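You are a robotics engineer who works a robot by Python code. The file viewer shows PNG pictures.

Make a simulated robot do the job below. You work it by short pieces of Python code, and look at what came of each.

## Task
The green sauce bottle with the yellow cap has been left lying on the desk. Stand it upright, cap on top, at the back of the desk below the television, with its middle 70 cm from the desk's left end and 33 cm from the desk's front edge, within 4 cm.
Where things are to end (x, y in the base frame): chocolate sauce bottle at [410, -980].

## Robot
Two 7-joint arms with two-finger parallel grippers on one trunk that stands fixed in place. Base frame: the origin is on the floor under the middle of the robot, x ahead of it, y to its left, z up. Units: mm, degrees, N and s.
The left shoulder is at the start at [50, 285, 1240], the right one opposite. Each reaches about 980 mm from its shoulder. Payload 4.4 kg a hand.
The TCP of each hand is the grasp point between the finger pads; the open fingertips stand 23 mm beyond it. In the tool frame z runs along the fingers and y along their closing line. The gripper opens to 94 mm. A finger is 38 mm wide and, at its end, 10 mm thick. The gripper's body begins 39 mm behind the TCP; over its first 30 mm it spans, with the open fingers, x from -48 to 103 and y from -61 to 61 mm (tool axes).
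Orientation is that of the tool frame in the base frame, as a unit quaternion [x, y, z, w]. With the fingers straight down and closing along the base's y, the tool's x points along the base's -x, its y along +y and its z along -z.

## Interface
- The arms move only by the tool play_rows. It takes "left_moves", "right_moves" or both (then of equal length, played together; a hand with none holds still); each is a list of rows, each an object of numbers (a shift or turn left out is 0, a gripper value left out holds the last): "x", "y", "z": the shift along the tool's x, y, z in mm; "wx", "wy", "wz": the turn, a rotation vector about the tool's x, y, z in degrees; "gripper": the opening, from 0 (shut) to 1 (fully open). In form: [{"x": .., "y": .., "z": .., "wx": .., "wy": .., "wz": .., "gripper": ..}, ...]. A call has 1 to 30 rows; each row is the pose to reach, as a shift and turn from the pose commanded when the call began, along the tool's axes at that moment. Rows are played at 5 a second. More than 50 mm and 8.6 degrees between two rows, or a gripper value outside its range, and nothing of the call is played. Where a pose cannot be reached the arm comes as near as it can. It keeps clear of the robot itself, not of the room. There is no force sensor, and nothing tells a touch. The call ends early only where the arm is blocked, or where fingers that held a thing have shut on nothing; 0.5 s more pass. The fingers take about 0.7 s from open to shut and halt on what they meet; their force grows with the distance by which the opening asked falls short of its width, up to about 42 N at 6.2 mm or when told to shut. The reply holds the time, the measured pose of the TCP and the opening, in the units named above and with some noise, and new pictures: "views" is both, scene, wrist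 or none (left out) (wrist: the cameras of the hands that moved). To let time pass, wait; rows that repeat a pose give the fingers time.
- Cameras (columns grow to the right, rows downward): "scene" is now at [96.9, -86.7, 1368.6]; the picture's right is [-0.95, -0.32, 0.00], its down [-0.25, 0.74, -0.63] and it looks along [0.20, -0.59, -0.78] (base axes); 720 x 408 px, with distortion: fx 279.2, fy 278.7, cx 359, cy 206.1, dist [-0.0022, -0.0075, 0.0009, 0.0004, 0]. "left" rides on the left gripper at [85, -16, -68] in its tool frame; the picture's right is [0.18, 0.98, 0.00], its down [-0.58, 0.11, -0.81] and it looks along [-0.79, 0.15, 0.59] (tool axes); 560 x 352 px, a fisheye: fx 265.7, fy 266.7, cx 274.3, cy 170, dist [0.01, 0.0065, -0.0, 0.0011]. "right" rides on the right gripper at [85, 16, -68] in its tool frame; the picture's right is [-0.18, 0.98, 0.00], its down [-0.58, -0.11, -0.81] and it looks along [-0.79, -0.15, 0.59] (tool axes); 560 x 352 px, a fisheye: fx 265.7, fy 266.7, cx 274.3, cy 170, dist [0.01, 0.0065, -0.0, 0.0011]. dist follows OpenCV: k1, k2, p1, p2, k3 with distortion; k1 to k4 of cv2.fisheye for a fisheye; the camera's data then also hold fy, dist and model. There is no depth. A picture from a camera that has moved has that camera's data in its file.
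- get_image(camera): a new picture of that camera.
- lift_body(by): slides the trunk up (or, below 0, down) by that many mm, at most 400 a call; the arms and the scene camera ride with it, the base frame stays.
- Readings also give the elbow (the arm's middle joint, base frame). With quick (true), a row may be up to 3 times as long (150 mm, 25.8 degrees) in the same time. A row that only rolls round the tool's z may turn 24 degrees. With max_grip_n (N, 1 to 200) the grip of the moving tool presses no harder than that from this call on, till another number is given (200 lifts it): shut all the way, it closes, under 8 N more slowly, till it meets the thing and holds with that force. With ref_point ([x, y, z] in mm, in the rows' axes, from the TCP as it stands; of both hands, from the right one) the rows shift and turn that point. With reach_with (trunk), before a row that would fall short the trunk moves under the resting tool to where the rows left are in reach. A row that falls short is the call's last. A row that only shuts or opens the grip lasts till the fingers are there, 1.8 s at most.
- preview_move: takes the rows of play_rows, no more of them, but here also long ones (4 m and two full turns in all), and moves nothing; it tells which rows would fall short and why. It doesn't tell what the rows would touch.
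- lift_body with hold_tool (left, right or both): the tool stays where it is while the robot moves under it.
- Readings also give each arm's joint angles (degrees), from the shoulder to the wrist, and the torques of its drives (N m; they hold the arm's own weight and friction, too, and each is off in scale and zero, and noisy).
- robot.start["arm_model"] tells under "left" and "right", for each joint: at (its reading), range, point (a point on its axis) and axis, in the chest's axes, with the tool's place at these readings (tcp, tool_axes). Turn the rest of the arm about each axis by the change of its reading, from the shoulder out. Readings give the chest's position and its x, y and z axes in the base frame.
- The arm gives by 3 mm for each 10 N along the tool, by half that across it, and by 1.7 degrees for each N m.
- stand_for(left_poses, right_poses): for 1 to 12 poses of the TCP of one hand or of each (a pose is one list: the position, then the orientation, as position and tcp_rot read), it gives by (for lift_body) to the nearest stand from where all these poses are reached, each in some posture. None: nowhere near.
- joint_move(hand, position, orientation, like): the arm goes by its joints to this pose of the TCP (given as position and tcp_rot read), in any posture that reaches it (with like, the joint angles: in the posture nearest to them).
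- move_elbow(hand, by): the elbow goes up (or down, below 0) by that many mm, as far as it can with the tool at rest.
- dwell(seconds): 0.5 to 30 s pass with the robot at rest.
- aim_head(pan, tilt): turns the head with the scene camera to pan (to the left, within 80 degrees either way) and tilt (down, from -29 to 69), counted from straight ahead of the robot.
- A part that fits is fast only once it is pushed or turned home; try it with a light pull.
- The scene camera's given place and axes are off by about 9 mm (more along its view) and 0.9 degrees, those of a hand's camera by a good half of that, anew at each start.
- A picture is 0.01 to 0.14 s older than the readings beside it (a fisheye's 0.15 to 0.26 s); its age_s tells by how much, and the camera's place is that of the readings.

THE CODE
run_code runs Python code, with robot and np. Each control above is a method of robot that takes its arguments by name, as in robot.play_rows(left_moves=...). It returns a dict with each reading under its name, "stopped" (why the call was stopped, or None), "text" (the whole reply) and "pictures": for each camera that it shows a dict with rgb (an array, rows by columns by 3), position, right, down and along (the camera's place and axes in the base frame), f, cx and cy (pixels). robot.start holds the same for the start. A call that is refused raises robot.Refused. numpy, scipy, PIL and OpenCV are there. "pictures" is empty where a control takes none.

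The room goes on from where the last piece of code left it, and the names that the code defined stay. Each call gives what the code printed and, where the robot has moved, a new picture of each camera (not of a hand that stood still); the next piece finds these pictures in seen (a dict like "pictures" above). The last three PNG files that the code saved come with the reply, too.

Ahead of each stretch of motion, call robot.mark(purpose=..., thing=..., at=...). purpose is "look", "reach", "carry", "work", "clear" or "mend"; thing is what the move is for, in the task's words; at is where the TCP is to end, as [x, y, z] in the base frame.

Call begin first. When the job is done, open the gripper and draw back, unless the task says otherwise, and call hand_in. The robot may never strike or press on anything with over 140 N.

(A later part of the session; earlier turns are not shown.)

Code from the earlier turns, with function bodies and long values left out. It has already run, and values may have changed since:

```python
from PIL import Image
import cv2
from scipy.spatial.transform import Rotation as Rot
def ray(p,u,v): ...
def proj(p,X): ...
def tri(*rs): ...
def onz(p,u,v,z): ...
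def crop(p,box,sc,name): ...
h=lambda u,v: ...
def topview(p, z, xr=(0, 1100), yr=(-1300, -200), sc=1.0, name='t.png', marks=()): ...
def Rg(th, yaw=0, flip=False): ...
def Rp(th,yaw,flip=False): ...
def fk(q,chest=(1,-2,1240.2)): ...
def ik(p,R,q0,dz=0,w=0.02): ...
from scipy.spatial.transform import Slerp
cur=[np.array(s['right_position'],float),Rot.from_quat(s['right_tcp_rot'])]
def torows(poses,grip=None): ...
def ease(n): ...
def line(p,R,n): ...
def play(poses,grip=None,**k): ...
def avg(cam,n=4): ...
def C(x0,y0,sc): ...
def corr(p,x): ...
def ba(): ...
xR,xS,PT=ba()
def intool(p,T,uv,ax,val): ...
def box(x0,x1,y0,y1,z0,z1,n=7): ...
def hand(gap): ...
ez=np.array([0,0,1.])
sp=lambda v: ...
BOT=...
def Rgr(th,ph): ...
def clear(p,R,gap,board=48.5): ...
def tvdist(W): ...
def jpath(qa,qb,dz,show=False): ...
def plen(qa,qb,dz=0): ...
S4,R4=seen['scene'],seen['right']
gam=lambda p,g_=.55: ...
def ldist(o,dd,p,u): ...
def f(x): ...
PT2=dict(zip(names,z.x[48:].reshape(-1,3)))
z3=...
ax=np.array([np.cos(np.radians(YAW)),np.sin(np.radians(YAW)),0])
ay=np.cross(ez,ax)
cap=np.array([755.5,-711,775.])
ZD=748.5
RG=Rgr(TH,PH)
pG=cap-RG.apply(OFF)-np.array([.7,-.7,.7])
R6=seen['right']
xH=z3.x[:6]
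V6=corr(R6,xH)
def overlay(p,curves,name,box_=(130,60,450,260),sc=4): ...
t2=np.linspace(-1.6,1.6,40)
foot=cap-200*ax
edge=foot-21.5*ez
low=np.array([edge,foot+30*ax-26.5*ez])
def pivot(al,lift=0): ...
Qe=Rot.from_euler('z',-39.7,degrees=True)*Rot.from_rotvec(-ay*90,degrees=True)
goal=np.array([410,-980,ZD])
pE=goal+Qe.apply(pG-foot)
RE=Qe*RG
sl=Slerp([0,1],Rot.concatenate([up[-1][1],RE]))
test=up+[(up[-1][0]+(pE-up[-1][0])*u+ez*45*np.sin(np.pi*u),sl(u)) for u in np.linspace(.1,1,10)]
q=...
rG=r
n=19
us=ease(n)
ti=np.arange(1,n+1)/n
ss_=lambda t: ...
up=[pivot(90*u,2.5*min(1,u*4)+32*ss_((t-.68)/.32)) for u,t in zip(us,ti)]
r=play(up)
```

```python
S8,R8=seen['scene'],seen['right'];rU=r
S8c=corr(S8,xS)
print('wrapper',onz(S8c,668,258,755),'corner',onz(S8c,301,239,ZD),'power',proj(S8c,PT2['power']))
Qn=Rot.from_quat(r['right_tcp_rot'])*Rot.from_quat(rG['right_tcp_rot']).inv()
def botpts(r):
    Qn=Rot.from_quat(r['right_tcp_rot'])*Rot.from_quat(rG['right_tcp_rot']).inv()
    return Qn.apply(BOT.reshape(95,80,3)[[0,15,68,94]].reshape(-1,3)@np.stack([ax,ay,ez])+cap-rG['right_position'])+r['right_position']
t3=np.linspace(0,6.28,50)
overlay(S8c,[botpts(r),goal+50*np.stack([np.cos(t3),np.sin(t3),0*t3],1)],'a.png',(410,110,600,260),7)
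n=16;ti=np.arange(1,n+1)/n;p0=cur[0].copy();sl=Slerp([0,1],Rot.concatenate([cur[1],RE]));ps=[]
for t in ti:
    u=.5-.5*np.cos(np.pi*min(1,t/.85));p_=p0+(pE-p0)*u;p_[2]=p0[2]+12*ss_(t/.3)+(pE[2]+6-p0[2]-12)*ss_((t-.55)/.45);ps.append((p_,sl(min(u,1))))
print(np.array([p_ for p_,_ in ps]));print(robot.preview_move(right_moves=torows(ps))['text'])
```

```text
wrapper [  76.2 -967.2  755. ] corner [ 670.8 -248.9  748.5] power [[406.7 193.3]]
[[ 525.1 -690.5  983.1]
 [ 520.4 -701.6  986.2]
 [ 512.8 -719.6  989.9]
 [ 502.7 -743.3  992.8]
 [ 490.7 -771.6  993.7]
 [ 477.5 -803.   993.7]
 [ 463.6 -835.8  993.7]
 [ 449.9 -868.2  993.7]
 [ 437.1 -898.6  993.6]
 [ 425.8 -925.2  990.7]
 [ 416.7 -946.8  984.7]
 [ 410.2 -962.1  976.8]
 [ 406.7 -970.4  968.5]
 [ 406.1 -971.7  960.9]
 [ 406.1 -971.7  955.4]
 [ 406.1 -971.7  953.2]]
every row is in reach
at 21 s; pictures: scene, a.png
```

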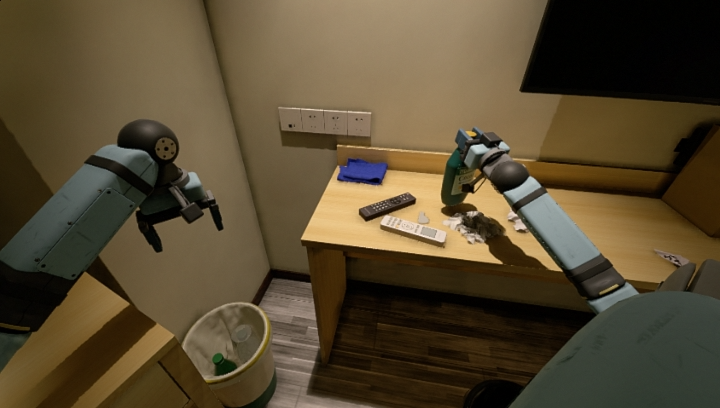

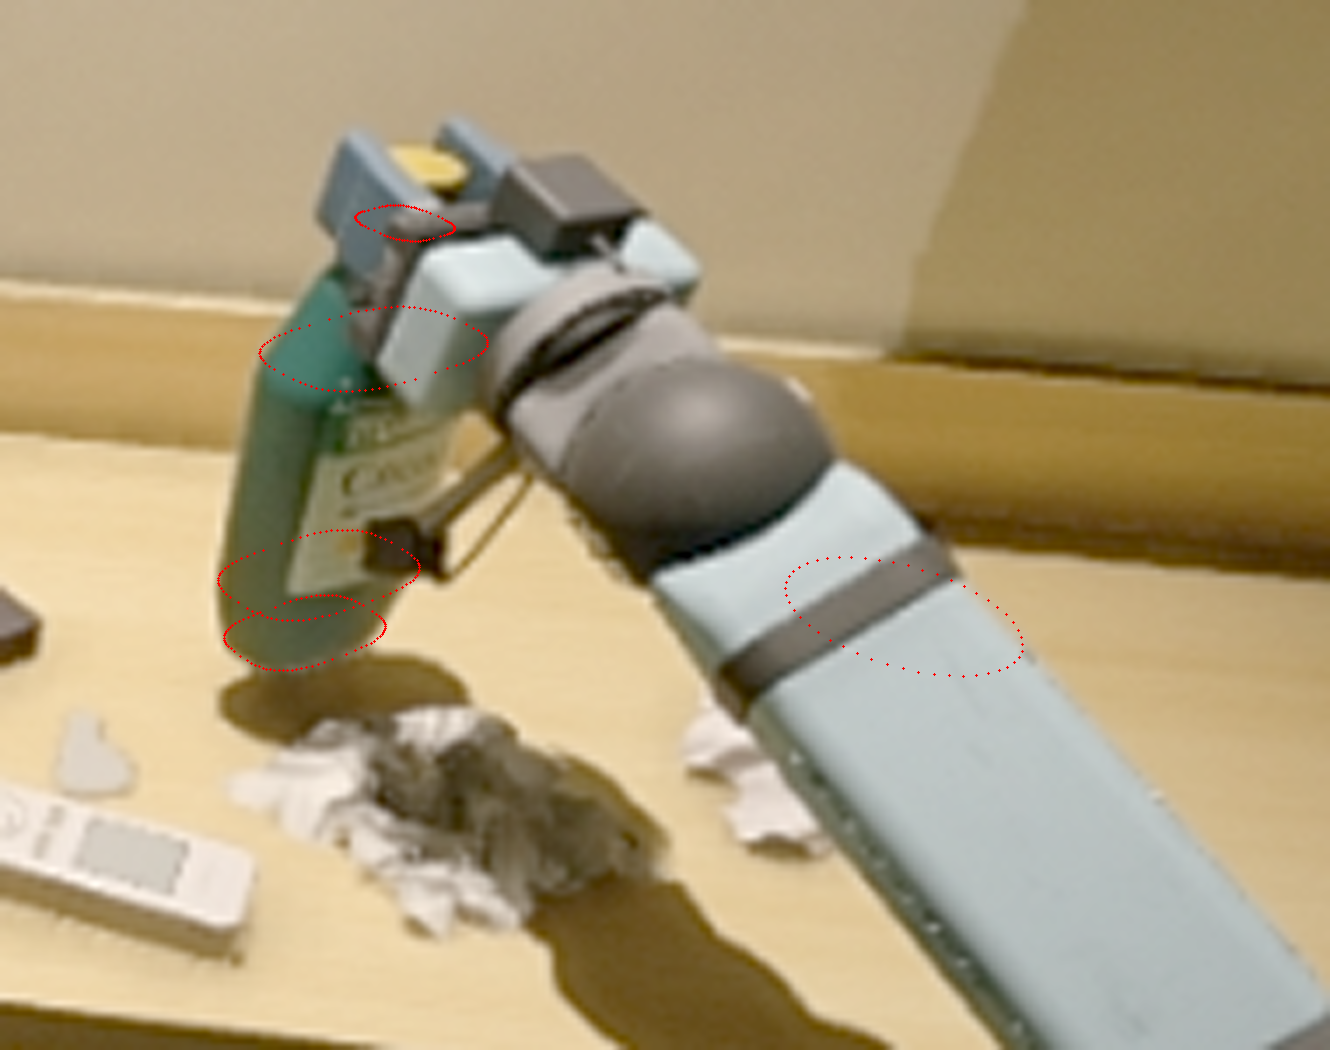

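```python
robot.mark(purpose='carry',thing='green sauce bottle',at=pE.round().tolist())
r=play(ps);rH=r
```

```text
clock: 25.6
left_position: [647.2, -21.8, 918.5]
left_tcp_rot: [0.0, 1.0, 0.0, 0.001]
left_finger_gap: 93.9
left_joint angles: [66.1, 1.8, -53.1, 76.1, 54.7, -115.2, 58.1]
left_joint torques: [26.36, -2.29, 8.33, 4.61, 0.14, -0.2, 0.64]
left_elbow: [440.8, 280.9, 921.3]
right_position: [405.3, -972.0, 953.5]
right_tcp_rot: [0.307, 0.55, -0.377, 0.679]
right_finger_gap: 32.5
right_joint angles: [3.2, 38.6, 50.9, 84.2, -13.9, -17.0, 33.5]
right_joint torques: [8.32, 21.9, 3.56, 7.82, -0.17, 1.68, 0.16]
right_elbow: [78.6, -561.5, 764.0]
right joints allow a turn about the tool's z of: [360.0, -290.0]
trunk travel left (down, up): [-159.0, 404.0]
chest position: [-0.2, -1.0, 1080.1]
chest axes: [[1.0, 0.0, -0.0003], [0.0, 1.0, 0.0008], [0.0003, -0.0008, 1.0]]
head pan, tilt: [-35.0, 35.1]
at 26 s; pictures: scene, right
```

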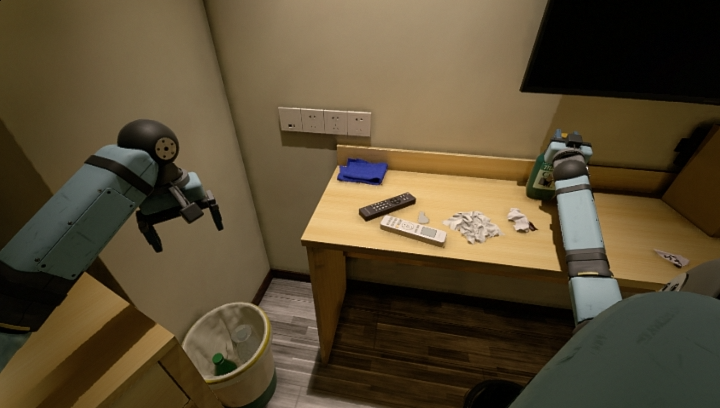

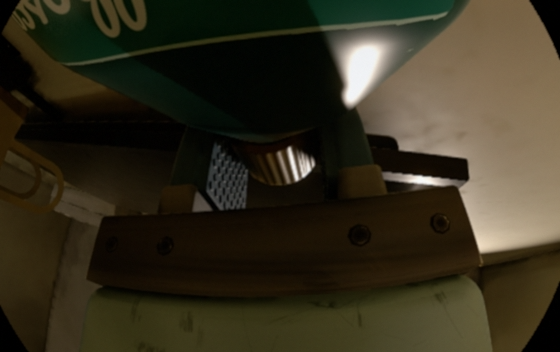

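```python
r=play(line(pE-[0,0,1.5],RE,3))
```

```text
clock: 26.7
left_position: [645.3, -20.1, 918.6]
left_tcp_rot: [0.0, 1.0, -0.001, 0.001]
left_finger_gap: 93.9
left_joint angles: [66.1, 1.8, -53.1, 76.1, 54.7, -115.2, 58.1]
left_joint torques: [26.37, -1.8, 8.31, 5.16, 0.17, -0.22, 0.61]
left_elbow: [440.8, 280.9, 921.3]
right_position: [404.3, -970.2, 952.7]
right_tcp_rot: [0.306, 0.548, -0.378, 0.681]
right_finger_gap: 32.5
right_joint angles: [3.4, 38.2, 51.0, 84.0, -14.3, -16.4, 33.4]
right_joint torques: [4.54, 15.94, 1.61, 4.59, 0.08, 0.09, 0.19]
right_elbow: [82.8, -555.2, 760.8]
right joints allow a turn about the tool's z of: [360.0, -290.0]
trunk travel left (down, up): [-159.0, 404.0]
chest position: [-0.3, 0.0, 1080.8]
chest axes: [[1.0, 0.0, 0.0004], [0.0, 1.0, -0.0009], [-0.0004, 0.0009, 1.0]]
head pan, tilt: [-35.0, 35.1]
at 27 s; pictures: scene
```

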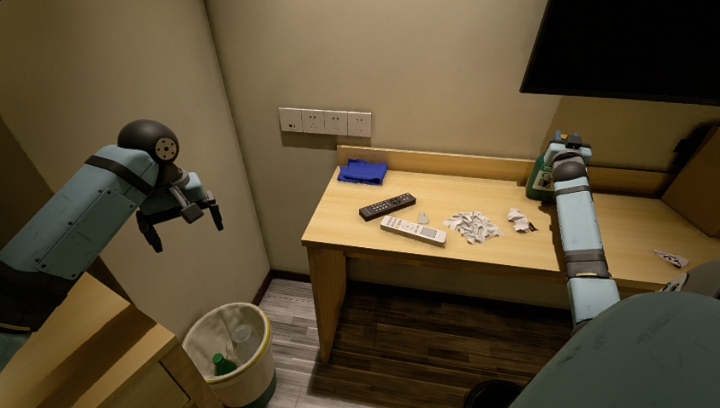

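```python
back=-RE.apply([0,0,1]);back[2]=0;back/=np.linalg.norm(back)
pB=cur[0]+back*160+ez*30
robot.mark(purpose='clear',thing='green sauce bottle',at=pB.round().tolist())
ps=[(cur[0].copy(),cur[1])]+line(pB,RE,8)
print(robot.preview_move(right_moves=torows(ps,1))['text'])
r=robot.play_rows(right_moves=[{'gripper':1}]);print(r['right_finger_gap'],r['right_position'])
if r['right_finger_gap']>80: r=play(ps[1:])
```

```text
every row is in reach
94.1 [406.1, -971.1, 945.0]
clock: 30.3
left_position: [646.0, -19.6, 919.0]
left_tcp_rot: [0.0, 1.0, -0.001, 0.001]
left_finger_gap: 93.9
left_joint angles: [66.1, 1.8, -53.1, 76.1, 54.7, -115.2, 58.1]
left_joint torques: [26.46, -1.64, 8.23, 4.76, 0.15, -0.17, 0.57]
left_elbow: [440.8, 280.9, 921.3]
right_position: [320.7, -836.5, 973.9]
right_tcp_rot: [0.307, 0.551, -0.377, 0.678]
right_finger_gap: 94.1
right_joint angles: [-12.3, 26.6, 57.2, 114.4, -10.5, -30.4, 33.2]
right_joint torques: [1.85, 14.55, 3.24, 5.78, -0.34, 0.83, 0.12]
right_elbow: [-16.9, -485.0, 717.4]
right joints allow a turn about the tool's z of: [360.0, -270.0]
trunk travel left (down, up): [-159.0, 404.0]
chest position: [-0.5, 0.4, 1079.9]
chest axes: [[1.0, 0.0, 0.0001], [0.0, 1.0, 0.0], [-0.0001, 0.0, 1.0]]
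head pan, tilt: [-35.0, 35.1]
at 30 s; pictures: scene, right
```

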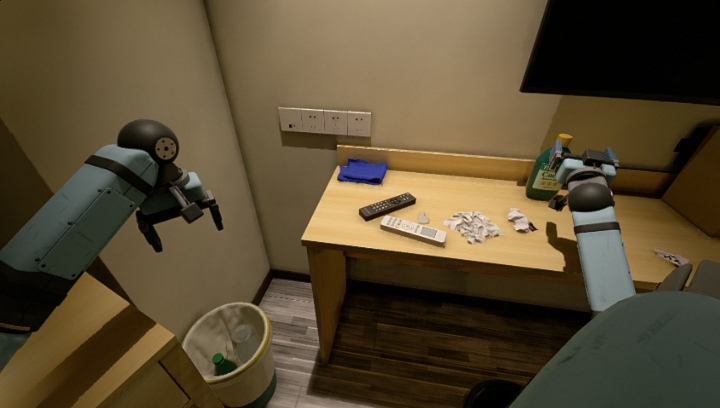

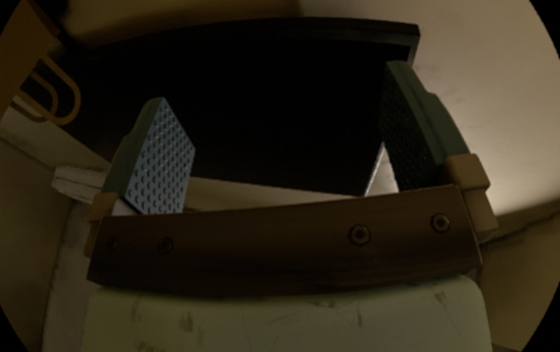

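```python
S9=robot.get_image(camera='scene')['pictures']['scene'];S9c=corr(S9,xS)
Q=Qe.apply(BOT.reshape(95,80,3)[[0,68]].reshape(-1,3)@np.stack([ax,ay,ez])+cap-foot)+goal+ez*2
overlay(S9c,[Q,goal+ez*217+17.5*np.stack([np.cos(t3),np.sin(t3),0*t3],1)],'a.png',(495,120,625,240),8)
sub=S9['rgb'][125:150,550:580].astype(int);mk=(sub[...,0]>150)&(sub[...,2]<60)&(sub[...,1]>95);vv,uu=np.nonzero(mk)
X=onz(S9c,550+uu.mean(),125+vv.mean(),953);cn=np.array([671,-249,0])
print(X,'from left end',(X-cn)@[-.7071,-.7071,0],'from front',(X-cn)@[.7071,-.7071,0])
crop(np.vstack([S4['rgb'][140:280,295:600],S9['rgb'][140:280,295:600]]),(0,0,305,280),4,'b.png')
```

```text
[  421.2 -1003.7   953. ] from left end 710.2668839869543 from front 356.9625984505289
at 30 s; pictures: a.png, b.png
```

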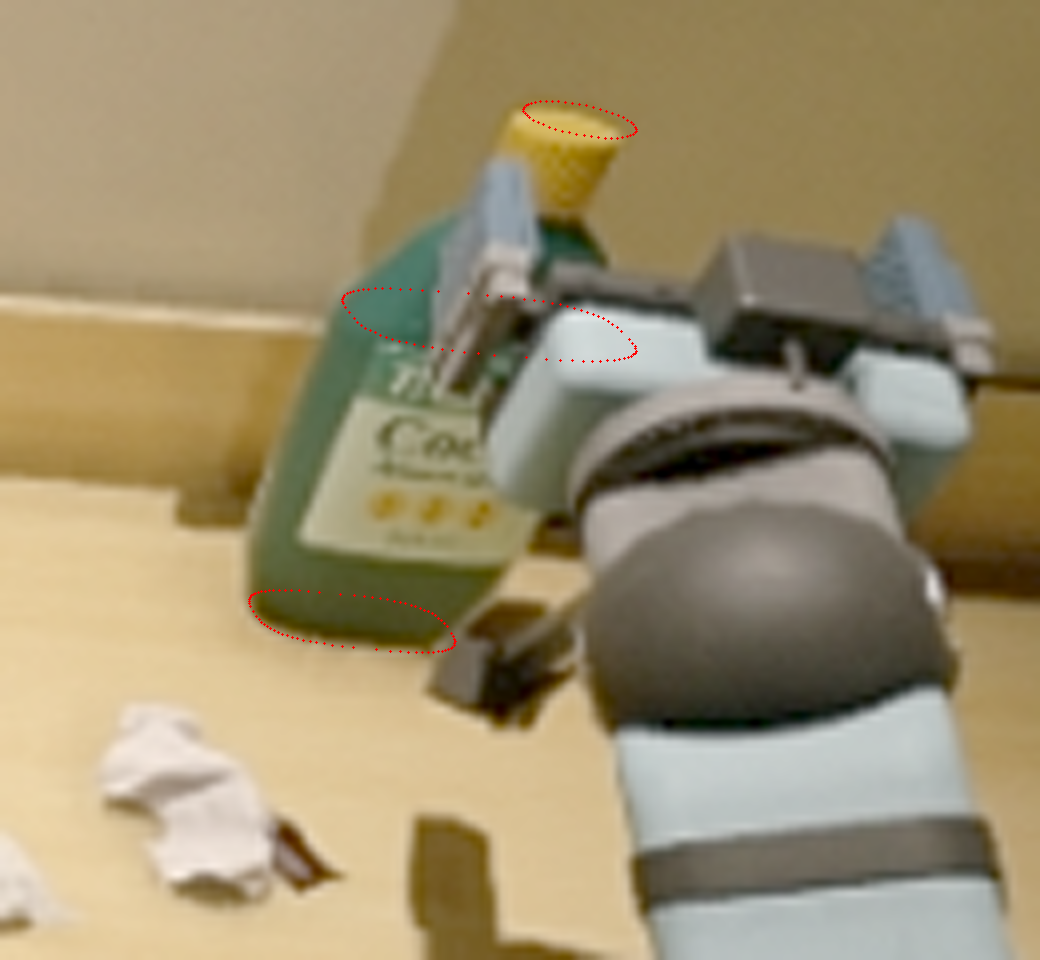

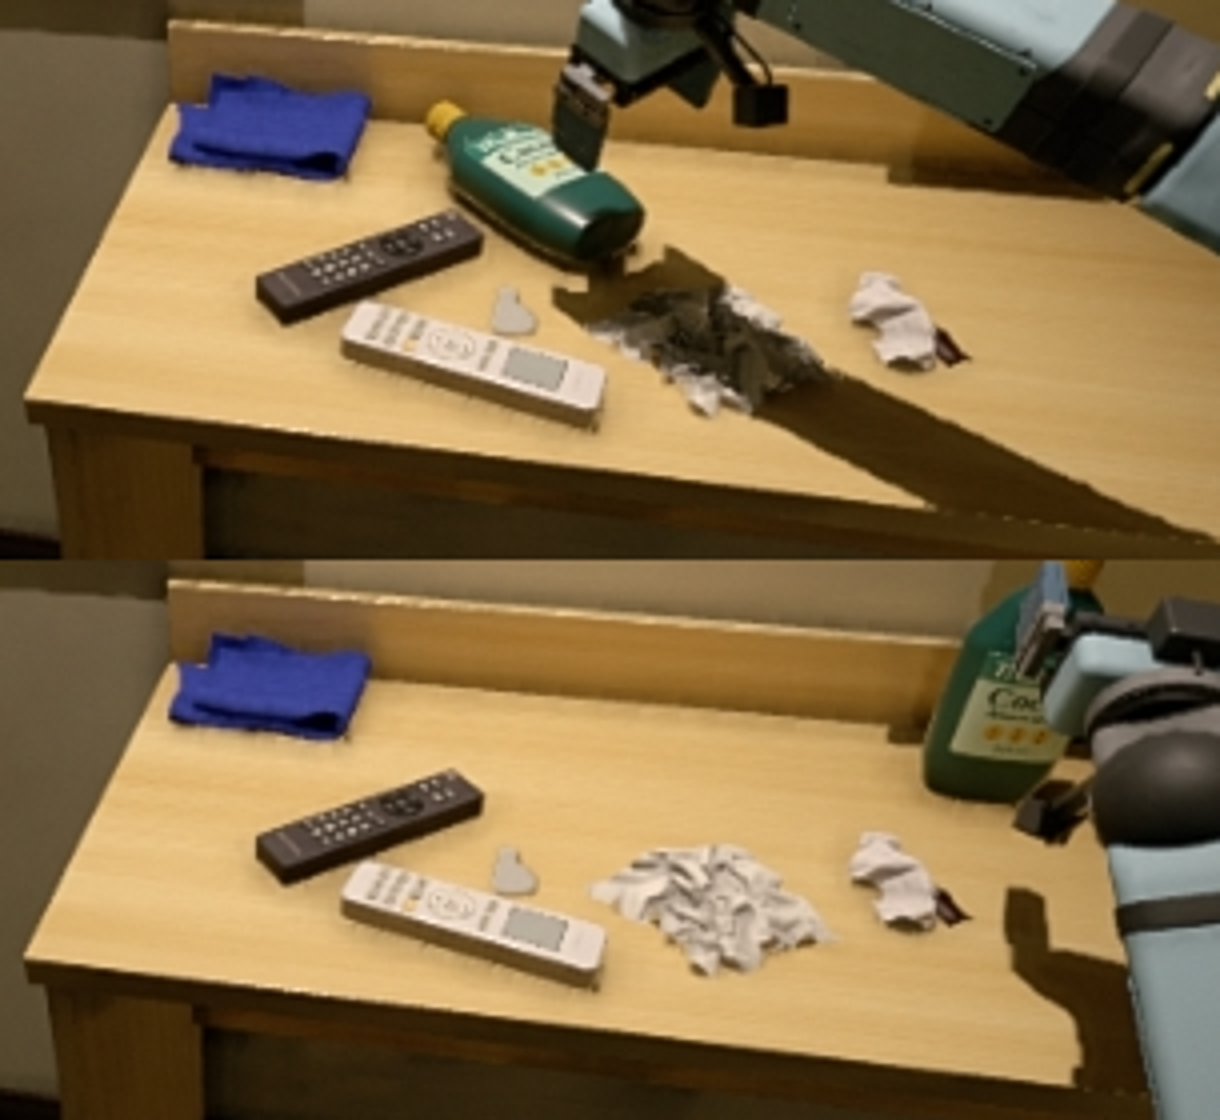

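Request:
hand_in()

```text
Handed in.
```

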